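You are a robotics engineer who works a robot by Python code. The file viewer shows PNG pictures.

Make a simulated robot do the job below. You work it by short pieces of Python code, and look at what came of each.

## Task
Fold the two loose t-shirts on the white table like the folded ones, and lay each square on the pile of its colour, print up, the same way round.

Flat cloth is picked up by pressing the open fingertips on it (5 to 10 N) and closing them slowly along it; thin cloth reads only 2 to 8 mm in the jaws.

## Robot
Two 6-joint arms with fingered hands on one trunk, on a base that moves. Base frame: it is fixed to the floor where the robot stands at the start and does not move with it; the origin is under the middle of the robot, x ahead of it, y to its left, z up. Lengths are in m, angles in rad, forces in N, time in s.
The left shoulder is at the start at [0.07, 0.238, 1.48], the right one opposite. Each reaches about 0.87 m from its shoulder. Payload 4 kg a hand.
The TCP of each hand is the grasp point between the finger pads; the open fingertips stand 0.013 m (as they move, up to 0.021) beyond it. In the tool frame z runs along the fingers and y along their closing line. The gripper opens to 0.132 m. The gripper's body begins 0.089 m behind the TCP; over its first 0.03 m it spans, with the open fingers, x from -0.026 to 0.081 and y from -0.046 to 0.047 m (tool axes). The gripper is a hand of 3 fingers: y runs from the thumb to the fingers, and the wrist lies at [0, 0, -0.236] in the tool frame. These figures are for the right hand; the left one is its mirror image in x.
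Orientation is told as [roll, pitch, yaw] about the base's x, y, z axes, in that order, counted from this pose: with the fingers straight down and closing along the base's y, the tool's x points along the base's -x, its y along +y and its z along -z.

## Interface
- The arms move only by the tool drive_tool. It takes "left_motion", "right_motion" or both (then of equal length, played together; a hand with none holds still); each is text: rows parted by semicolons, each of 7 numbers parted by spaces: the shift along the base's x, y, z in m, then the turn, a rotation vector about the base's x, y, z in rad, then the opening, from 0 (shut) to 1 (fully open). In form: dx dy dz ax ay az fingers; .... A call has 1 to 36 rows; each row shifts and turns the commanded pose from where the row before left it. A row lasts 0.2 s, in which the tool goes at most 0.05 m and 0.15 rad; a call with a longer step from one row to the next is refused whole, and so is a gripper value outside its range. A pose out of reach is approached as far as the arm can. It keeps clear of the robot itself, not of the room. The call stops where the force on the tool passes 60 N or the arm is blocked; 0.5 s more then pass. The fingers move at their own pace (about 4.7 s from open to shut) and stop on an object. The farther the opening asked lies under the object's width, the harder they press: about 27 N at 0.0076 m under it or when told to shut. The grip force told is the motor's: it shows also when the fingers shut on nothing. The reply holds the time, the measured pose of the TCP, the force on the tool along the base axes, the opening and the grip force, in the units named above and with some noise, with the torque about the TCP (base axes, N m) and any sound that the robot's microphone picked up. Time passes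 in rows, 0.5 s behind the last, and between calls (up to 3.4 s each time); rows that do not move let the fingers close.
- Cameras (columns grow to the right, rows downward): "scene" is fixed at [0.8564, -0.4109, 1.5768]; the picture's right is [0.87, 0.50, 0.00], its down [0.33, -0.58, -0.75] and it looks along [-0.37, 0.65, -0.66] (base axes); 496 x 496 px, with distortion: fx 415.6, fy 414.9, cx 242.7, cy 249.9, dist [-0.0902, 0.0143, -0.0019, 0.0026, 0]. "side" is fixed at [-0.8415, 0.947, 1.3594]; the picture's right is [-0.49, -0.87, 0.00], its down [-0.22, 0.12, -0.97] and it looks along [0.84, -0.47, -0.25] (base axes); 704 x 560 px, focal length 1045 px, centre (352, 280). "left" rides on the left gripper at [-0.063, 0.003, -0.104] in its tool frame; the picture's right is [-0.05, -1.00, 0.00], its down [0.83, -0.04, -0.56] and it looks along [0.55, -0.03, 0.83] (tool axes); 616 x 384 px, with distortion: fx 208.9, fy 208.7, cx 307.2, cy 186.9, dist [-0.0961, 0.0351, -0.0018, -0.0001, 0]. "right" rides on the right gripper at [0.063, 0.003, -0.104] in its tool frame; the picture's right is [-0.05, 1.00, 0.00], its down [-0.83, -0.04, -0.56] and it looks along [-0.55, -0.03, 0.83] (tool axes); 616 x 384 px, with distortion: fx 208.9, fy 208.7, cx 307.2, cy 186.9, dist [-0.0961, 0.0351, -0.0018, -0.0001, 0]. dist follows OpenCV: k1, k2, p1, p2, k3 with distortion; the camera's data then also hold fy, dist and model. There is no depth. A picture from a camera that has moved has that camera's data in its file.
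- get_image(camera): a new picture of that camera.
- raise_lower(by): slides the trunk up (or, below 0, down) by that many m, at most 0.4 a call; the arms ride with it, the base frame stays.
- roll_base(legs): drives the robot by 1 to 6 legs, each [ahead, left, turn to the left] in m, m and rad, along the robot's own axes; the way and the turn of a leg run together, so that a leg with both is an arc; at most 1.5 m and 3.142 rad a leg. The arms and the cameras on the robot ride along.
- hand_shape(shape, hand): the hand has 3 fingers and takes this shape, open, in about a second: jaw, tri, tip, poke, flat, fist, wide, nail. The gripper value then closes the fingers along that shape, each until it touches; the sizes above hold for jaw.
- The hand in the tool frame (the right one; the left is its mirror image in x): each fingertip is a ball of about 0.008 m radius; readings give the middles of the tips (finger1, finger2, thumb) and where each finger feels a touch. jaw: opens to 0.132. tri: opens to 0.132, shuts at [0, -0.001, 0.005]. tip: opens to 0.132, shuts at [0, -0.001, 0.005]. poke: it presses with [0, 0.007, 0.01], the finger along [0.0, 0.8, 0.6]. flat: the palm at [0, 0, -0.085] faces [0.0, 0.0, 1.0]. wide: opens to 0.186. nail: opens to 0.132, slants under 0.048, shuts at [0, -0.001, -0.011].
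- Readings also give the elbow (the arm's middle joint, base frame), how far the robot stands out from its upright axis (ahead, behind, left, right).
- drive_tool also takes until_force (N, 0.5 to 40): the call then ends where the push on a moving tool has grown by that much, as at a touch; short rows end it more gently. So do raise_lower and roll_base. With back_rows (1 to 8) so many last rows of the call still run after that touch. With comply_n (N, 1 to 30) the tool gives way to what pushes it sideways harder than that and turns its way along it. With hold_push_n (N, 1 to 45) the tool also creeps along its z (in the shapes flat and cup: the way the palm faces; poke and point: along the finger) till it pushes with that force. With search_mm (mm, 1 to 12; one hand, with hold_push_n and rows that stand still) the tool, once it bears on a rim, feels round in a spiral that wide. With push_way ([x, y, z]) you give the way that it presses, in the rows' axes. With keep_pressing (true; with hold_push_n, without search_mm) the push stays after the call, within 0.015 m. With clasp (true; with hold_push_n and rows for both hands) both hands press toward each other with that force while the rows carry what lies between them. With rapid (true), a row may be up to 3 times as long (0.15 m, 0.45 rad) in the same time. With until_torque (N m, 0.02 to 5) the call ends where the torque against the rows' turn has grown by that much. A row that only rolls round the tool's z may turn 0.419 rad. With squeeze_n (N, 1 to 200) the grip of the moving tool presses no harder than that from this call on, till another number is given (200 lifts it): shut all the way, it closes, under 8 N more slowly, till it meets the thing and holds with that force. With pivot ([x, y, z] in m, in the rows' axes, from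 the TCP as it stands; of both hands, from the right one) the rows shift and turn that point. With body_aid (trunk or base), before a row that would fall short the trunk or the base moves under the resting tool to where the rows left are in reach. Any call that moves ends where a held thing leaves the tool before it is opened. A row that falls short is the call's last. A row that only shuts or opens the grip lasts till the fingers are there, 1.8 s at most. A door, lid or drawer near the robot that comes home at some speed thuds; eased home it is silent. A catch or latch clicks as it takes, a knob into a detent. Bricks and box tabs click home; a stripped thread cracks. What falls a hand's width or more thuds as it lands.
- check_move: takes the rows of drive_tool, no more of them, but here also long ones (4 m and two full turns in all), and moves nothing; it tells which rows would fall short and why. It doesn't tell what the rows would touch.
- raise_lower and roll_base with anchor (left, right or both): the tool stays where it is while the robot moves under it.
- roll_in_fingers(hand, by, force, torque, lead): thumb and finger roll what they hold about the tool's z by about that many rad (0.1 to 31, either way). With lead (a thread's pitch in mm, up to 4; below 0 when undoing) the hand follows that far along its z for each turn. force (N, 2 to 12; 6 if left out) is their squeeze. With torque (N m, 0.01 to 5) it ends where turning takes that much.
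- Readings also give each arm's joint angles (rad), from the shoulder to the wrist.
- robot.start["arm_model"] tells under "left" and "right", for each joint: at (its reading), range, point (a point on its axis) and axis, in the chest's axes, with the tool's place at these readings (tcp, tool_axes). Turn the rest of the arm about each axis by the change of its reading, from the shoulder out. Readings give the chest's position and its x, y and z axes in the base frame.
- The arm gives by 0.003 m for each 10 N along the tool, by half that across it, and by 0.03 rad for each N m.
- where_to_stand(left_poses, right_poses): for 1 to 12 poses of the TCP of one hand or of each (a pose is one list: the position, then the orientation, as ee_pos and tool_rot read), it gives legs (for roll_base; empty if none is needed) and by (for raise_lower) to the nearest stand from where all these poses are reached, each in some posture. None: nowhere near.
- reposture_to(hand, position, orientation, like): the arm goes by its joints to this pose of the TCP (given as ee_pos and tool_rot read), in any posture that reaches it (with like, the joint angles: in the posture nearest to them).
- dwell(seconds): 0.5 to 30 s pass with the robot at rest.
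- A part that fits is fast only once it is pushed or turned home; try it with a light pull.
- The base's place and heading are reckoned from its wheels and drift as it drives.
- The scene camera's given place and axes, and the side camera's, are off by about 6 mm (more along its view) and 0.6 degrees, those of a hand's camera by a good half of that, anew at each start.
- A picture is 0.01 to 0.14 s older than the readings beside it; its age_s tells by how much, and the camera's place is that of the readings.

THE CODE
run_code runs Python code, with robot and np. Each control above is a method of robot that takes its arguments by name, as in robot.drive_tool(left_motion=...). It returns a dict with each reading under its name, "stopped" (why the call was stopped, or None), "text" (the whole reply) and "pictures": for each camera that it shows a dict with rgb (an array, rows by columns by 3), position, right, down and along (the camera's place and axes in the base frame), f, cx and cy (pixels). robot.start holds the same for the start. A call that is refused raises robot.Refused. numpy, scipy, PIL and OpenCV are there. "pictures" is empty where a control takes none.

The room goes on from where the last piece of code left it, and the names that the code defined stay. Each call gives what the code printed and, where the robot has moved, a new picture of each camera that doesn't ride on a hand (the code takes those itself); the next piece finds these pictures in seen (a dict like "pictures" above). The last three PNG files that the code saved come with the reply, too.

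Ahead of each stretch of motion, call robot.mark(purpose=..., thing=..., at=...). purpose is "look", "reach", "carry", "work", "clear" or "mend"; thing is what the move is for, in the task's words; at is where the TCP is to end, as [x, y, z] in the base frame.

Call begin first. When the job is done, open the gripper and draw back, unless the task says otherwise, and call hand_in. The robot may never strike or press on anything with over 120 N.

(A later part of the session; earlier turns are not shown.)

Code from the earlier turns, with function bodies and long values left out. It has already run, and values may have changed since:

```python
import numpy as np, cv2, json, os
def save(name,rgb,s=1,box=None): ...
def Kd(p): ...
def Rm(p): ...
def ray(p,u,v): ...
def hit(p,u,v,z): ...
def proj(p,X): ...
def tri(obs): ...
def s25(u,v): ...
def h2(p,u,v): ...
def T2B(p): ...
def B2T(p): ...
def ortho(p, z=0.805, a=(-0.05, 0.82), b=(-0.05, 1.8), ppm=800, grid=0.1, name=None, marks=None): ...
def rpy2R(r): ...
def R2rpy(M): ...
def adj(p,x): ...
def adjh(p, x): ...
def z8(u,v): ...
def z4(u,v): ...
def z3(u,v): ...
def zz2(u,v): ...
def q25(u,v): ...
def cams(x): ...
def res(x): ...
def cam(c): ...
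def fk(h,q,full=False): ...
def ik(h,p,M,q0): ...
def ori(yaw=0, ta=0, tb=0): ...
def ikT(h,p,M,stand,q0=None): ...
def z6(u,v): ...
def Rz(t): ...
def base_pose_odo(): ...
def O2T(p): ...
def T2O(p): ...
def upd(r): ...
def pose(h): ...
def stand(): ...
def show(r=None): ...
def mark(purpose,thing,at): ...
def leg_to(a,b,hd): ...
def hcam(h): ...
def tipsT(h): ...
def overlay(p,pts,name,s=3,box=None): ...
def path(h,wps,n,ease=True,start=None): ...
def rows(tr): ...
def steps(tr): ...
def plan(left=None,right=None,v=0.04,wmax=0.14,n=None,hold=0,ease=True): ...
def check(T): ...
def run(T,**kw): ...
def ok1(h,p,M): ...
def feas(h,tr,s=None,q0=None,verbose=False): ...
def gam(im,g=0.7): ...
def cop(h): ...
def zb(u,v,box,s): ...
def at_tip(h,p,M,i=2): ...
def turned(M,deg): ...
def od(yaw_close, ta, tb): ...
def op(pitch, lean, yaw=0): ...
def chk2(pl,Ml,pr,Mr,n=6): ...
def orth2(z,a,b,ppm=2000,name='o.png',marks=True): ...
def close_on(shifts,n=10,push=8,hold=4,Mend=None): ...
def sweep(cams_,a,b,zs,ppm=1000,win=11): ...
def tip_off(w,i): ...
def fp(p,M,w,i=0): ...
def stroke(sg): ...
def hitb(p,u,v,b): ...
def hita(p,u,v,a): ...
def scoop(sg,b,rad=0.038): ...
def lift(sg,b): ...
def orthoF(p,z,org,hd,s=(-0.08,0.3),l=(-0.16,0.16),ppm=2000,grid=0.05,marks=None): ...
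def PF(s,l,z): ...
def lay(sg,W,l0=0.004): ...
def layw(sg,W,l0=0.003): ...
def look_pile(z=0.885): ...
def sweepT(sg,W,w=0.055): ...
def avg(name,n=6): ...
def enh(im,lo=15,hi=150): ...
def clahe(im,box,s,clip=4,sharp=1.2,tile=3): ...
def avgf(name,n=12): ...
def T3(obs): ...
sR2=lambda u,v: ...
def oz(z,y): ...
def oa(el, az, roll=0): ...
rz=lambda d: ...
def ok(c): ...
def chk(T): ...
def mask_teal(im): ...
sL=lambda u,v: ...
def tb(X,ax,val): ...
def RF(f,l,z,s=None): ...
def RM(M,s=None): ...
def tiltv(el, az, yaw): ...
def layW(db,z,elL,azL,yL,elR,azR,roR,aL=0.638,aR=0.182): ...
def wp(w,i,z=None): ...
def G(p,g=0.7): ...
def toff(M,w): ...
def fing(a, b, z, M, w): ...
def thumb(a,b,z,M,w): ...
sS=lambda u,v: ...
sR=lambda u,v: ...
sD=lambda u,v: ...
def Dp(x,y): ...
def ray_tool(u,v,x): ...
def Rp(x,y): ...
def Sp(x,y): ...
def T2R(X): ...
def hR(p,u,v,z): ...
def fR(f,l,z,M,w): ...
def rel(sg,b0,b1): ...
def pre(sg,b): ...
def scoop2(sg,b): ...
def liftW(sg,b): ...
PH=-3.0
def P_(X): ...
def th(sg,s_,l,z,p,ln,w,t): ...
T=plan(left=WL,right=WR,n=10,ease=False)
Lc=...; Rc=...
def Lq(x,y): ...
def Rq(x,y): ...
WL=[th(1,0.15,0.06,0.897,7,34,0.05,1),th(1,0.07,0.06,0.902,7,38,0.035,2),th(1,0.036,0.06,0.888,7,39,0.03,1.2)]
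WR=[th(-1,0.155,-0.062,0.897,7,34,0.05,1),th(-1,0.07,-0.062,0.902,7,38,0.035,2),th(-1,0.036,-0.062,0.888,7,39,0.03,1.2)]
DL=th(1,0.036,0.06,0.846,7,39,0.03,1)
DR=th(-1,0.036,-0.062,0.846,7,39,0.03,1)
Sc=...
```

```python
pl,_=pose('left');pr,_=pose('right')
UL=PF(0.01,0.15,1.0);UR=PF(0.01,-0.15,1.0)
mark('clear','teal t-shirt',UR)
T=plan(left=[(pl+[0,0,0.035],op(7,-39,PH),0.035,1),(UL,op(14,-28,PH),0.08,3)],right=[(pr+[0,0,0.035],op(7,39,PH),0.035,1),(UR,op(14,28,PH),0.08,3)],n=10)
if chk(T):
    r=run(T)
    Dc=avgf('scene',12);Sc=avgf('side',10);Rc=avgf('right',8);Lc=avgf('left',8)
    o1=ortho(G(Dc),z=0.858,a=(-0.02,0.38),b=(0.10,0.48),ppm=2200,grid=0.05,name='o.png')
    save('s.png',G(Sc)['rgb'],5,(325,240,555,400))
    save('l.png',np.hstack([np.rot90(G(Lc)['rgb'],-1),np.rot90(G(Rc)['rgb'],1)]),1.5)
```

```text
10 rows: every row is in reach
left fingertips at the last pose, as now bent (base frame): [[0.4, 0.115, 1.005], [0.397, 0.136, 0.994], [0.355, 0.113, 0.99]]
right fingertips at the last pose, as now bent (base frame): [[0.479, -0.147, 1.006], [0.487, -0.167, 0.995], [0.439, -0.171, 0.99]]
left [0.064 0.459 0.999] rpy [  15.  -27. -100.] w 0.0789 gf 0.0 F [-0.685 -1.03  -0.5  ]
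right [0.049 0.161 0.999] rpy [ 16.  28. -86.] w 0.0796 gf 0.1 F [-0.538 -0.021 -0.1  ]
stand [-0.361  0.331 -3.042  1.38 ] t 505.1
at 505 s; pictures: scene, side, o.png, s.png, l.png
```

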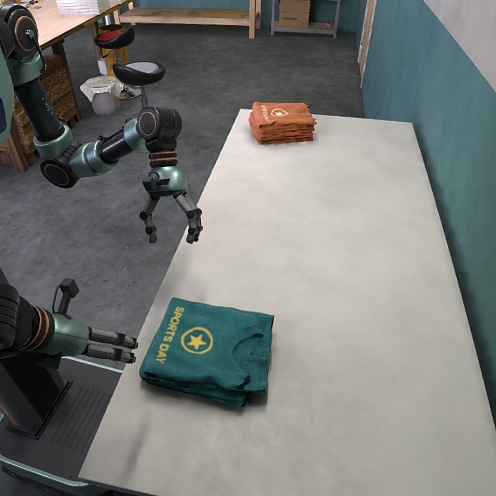

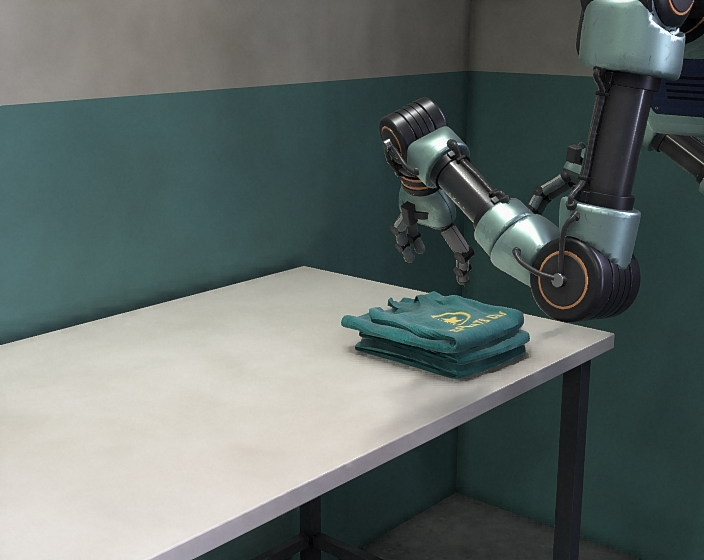

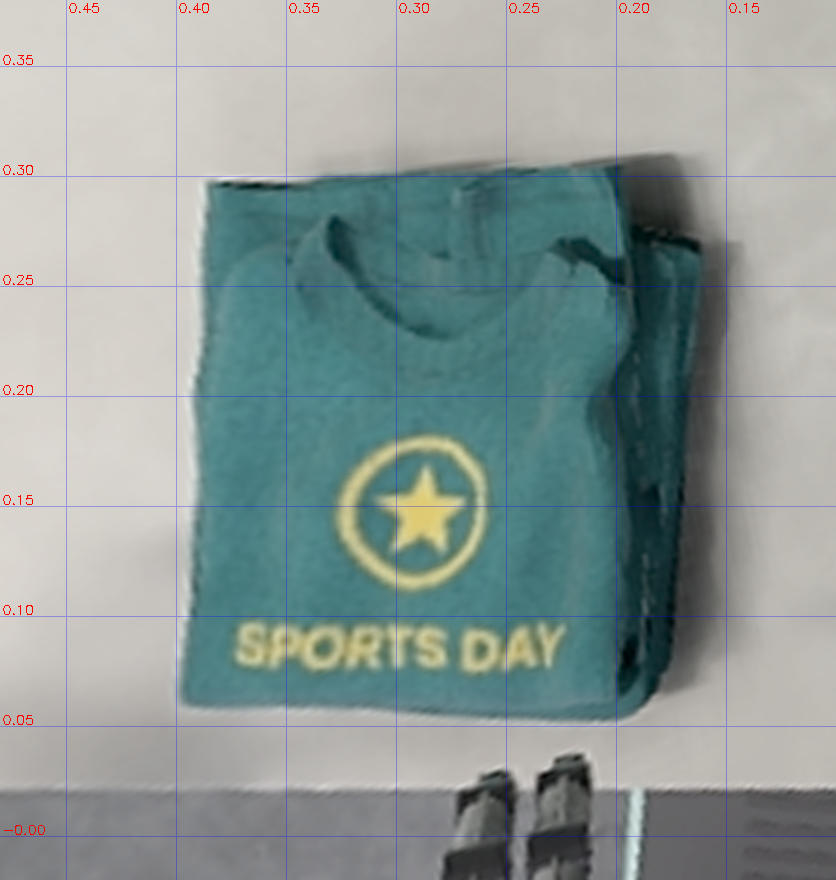

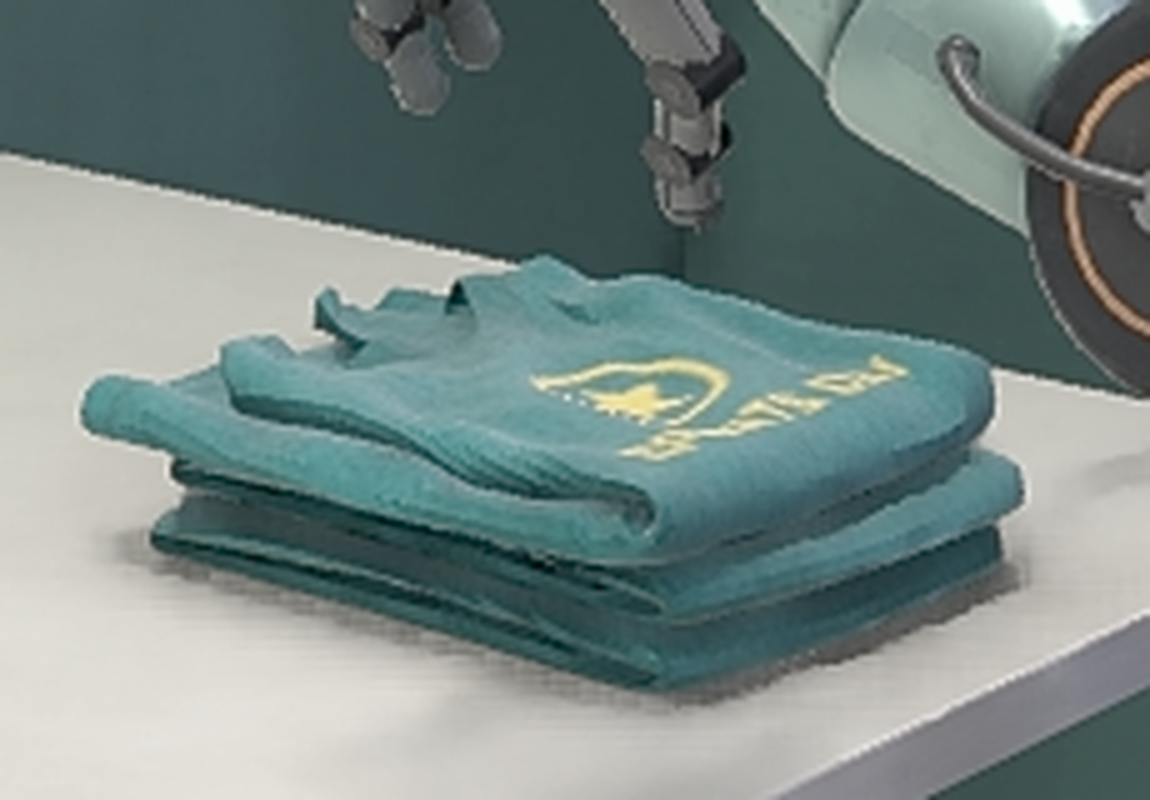

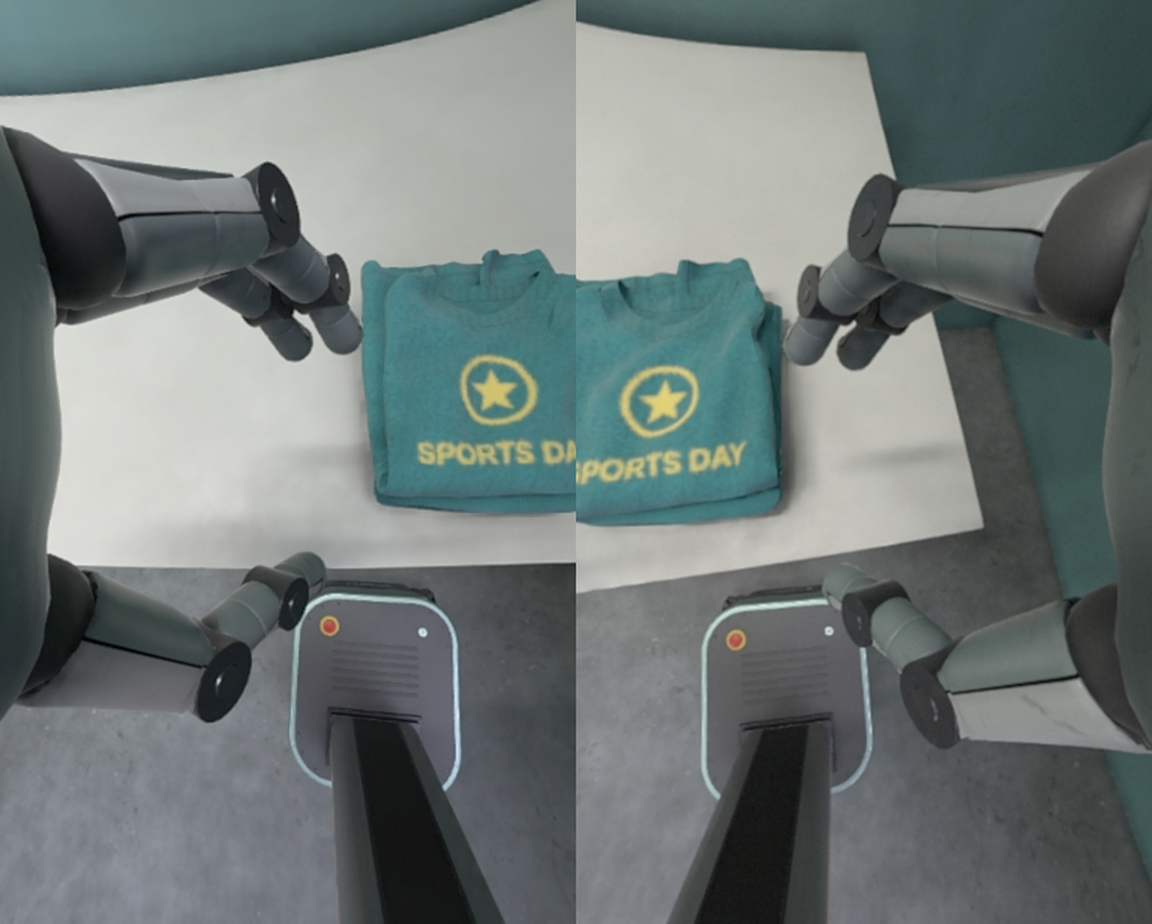

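```python
UL=RF(0.29,0.23,1.01);UR=RF(0.29,-0.23,1.01)
mark('clear','teal t-shirt',UR)
T=plan(left=[(UL,RM(op(22,-14)),0.132)],right=[(UR,RM(op(22,14)),0.132)],n=10)
if chk(T):
    r=run(T)
Dc=avgf('scene',16);Sc=avgf('side',8)
save('d.png',G(Dc)['rgb'],10,(235,90,330,155))
o1=ortho(G(Dc),z=0.895,a=(-0.02,0.42),b=(1.18,1.62),ppm=1800,grid=0.05,name='o.png')
save('d2.png',G(Dc)['rgb'],6,(125,285,290,420))
```

```text
10 rows: left hand would fall short: row 7, 8, 9, 10 (row 7: joint 3 at its end (1 is at the shoulder); short by 0.014 m and 0.035 rad; the last pose is in reach with the trunk moved by 0.1 m; with body_aid the robot looks for a place from which the rows are in reach)
right hand would fall short: row 7, 8, 9, 10 (row 7: joint 3 at its end (1 is at the shoulder); short by 0.016 m and 0.035 rad; the last pose is in reach with the trunk moved by 0.1 m; with body_aid the robot looks for a place from which the rows are in reach)
left fingertips at the last pose, as now bent (base frame): [[0.277, 0.161, 1.026], [0.273, 0.184, 1.02], [0.189, 0.147, 0.988]]
right fingertips at the last pose, as now bent (base frame): [[0.4, -0.257, 1.025], [0.41, -0.278, 1.02], [0.32, -0.293, 0.987]]
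at 505 s; pictures: scene, side, d.png, o.png, d2.png
```

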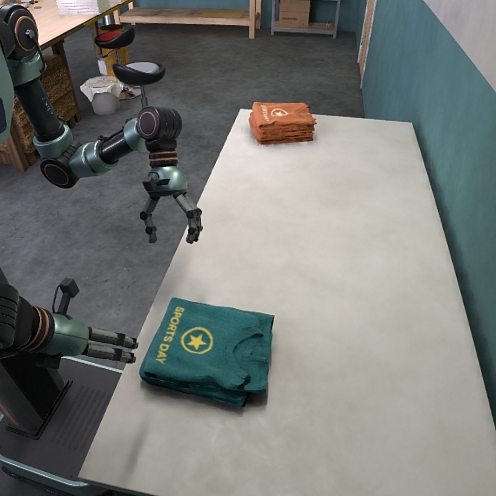

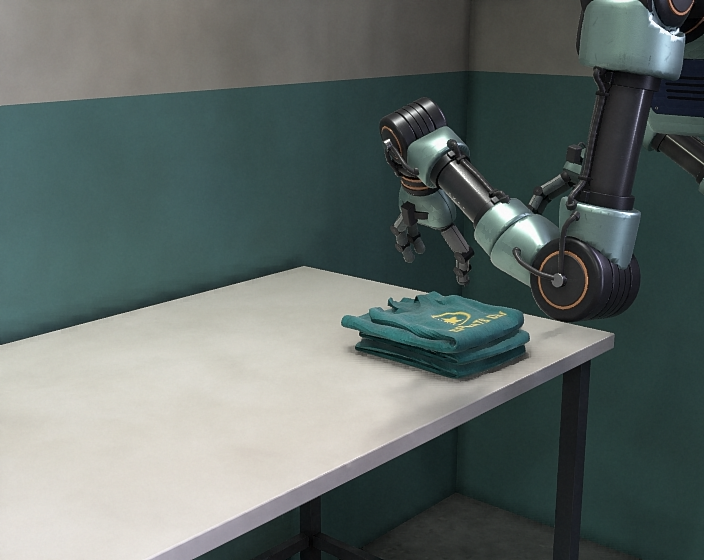

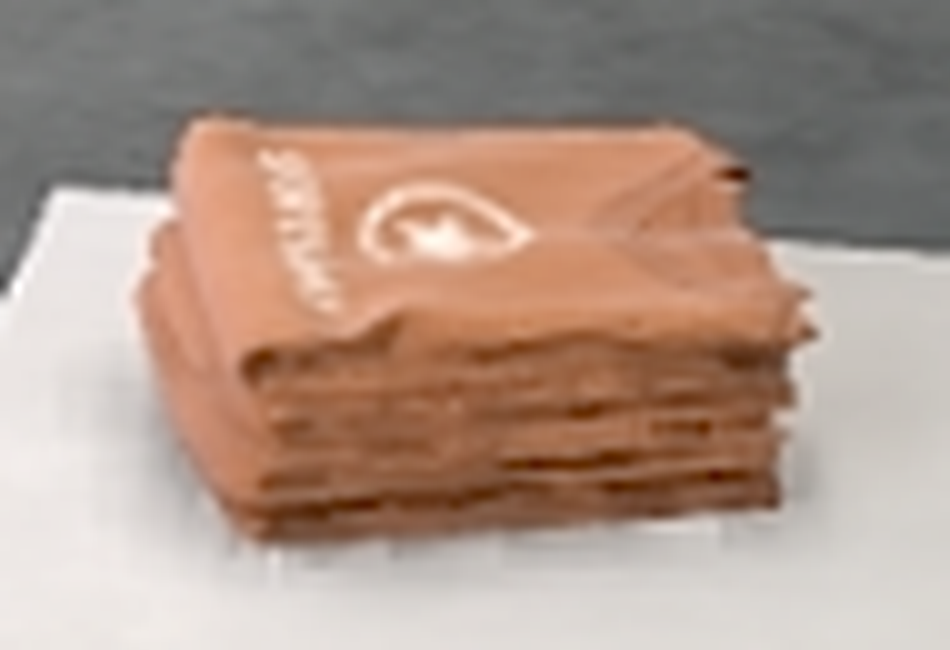

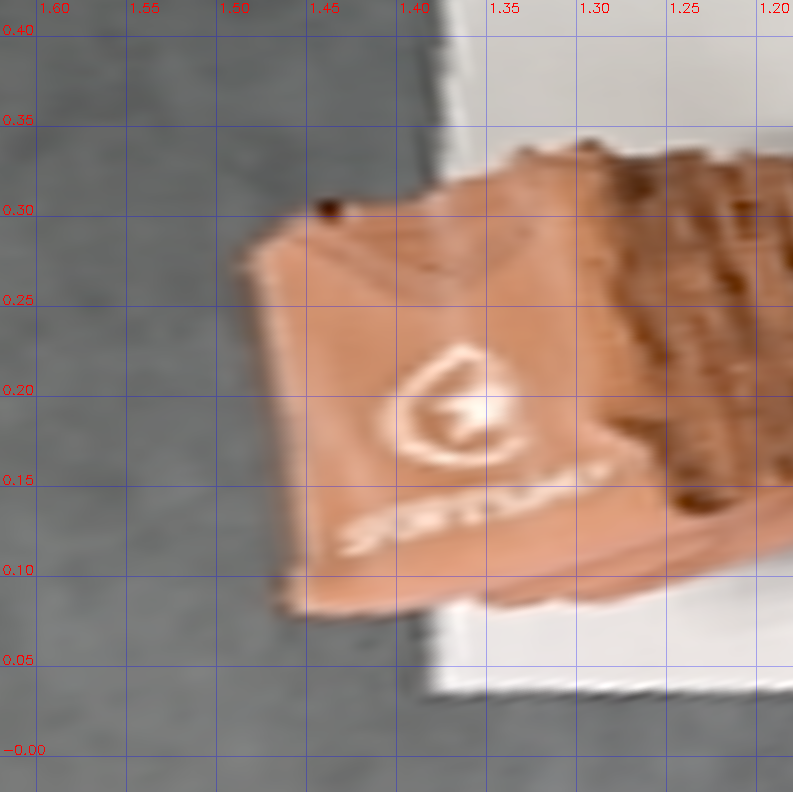

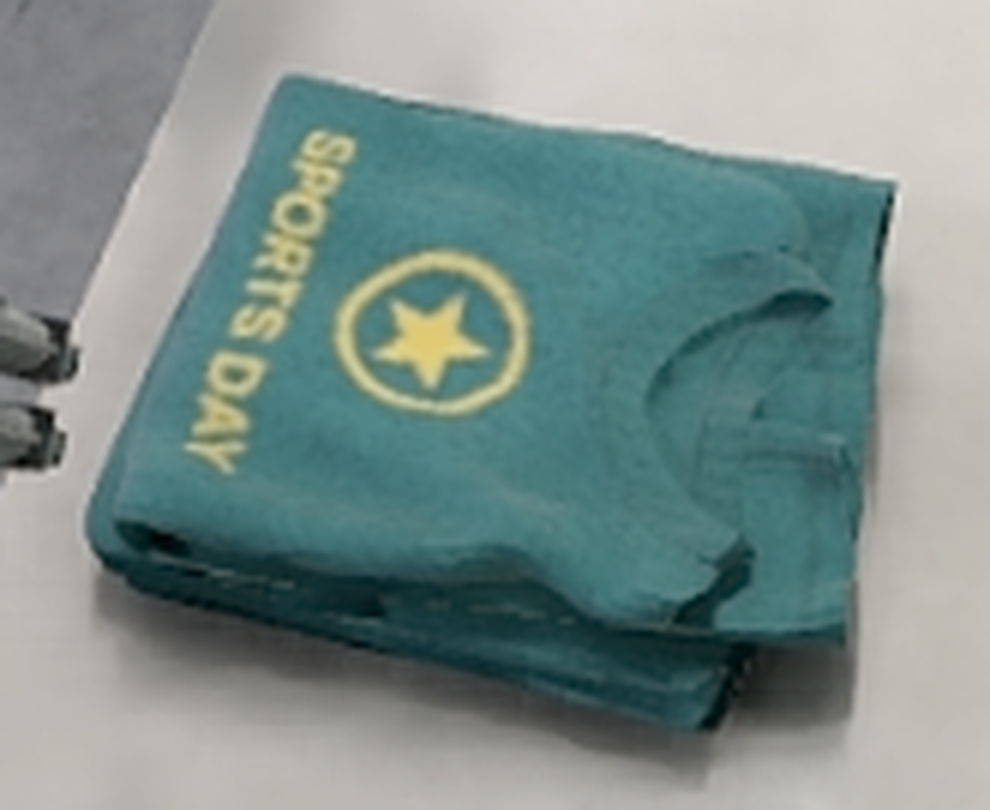

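```python
mark('clear','teal t-shirt',pose('right')[0]-np.array([0.2,-0.01,0]))
r=upd(robot.roll_base(legs=[[-0.2,0,0]]));show(r)
```

```text
left [-0.135  0.468  0.999] rpy [  15.  -27. -100.] w 0.0789 gf 0.1 F [-0.813 -1.09  -0.3  ]
right [-0.151  0.17   1.   ] rpy [ 16.  28. -86.] w 0.0796 gf 0.0 F [-0.249  0.195 -0.3  ]
stand [-0.562  0.339 -2.755  1.38 ] t 507.4
at 507 s; pictures: scene, side
```

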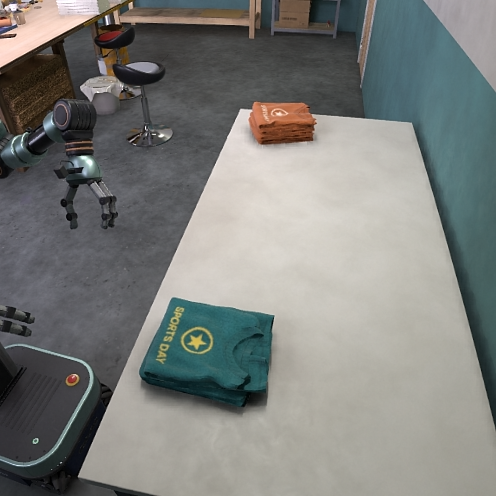

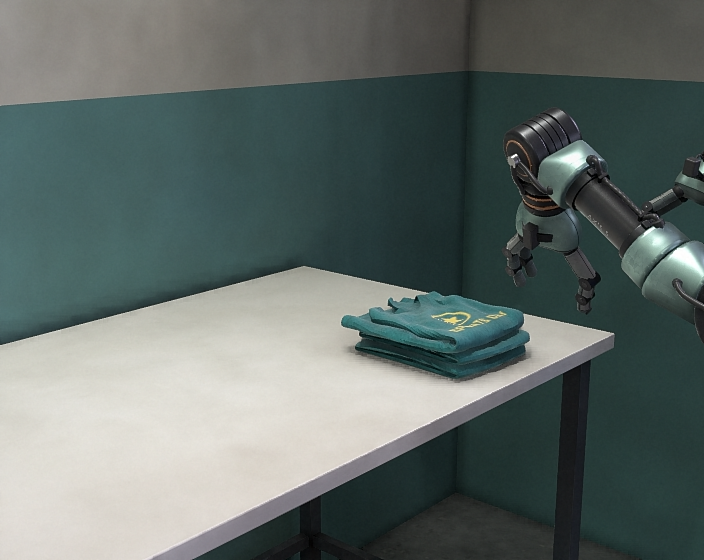

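Request:
hand_in()

```text
Handed in.
```

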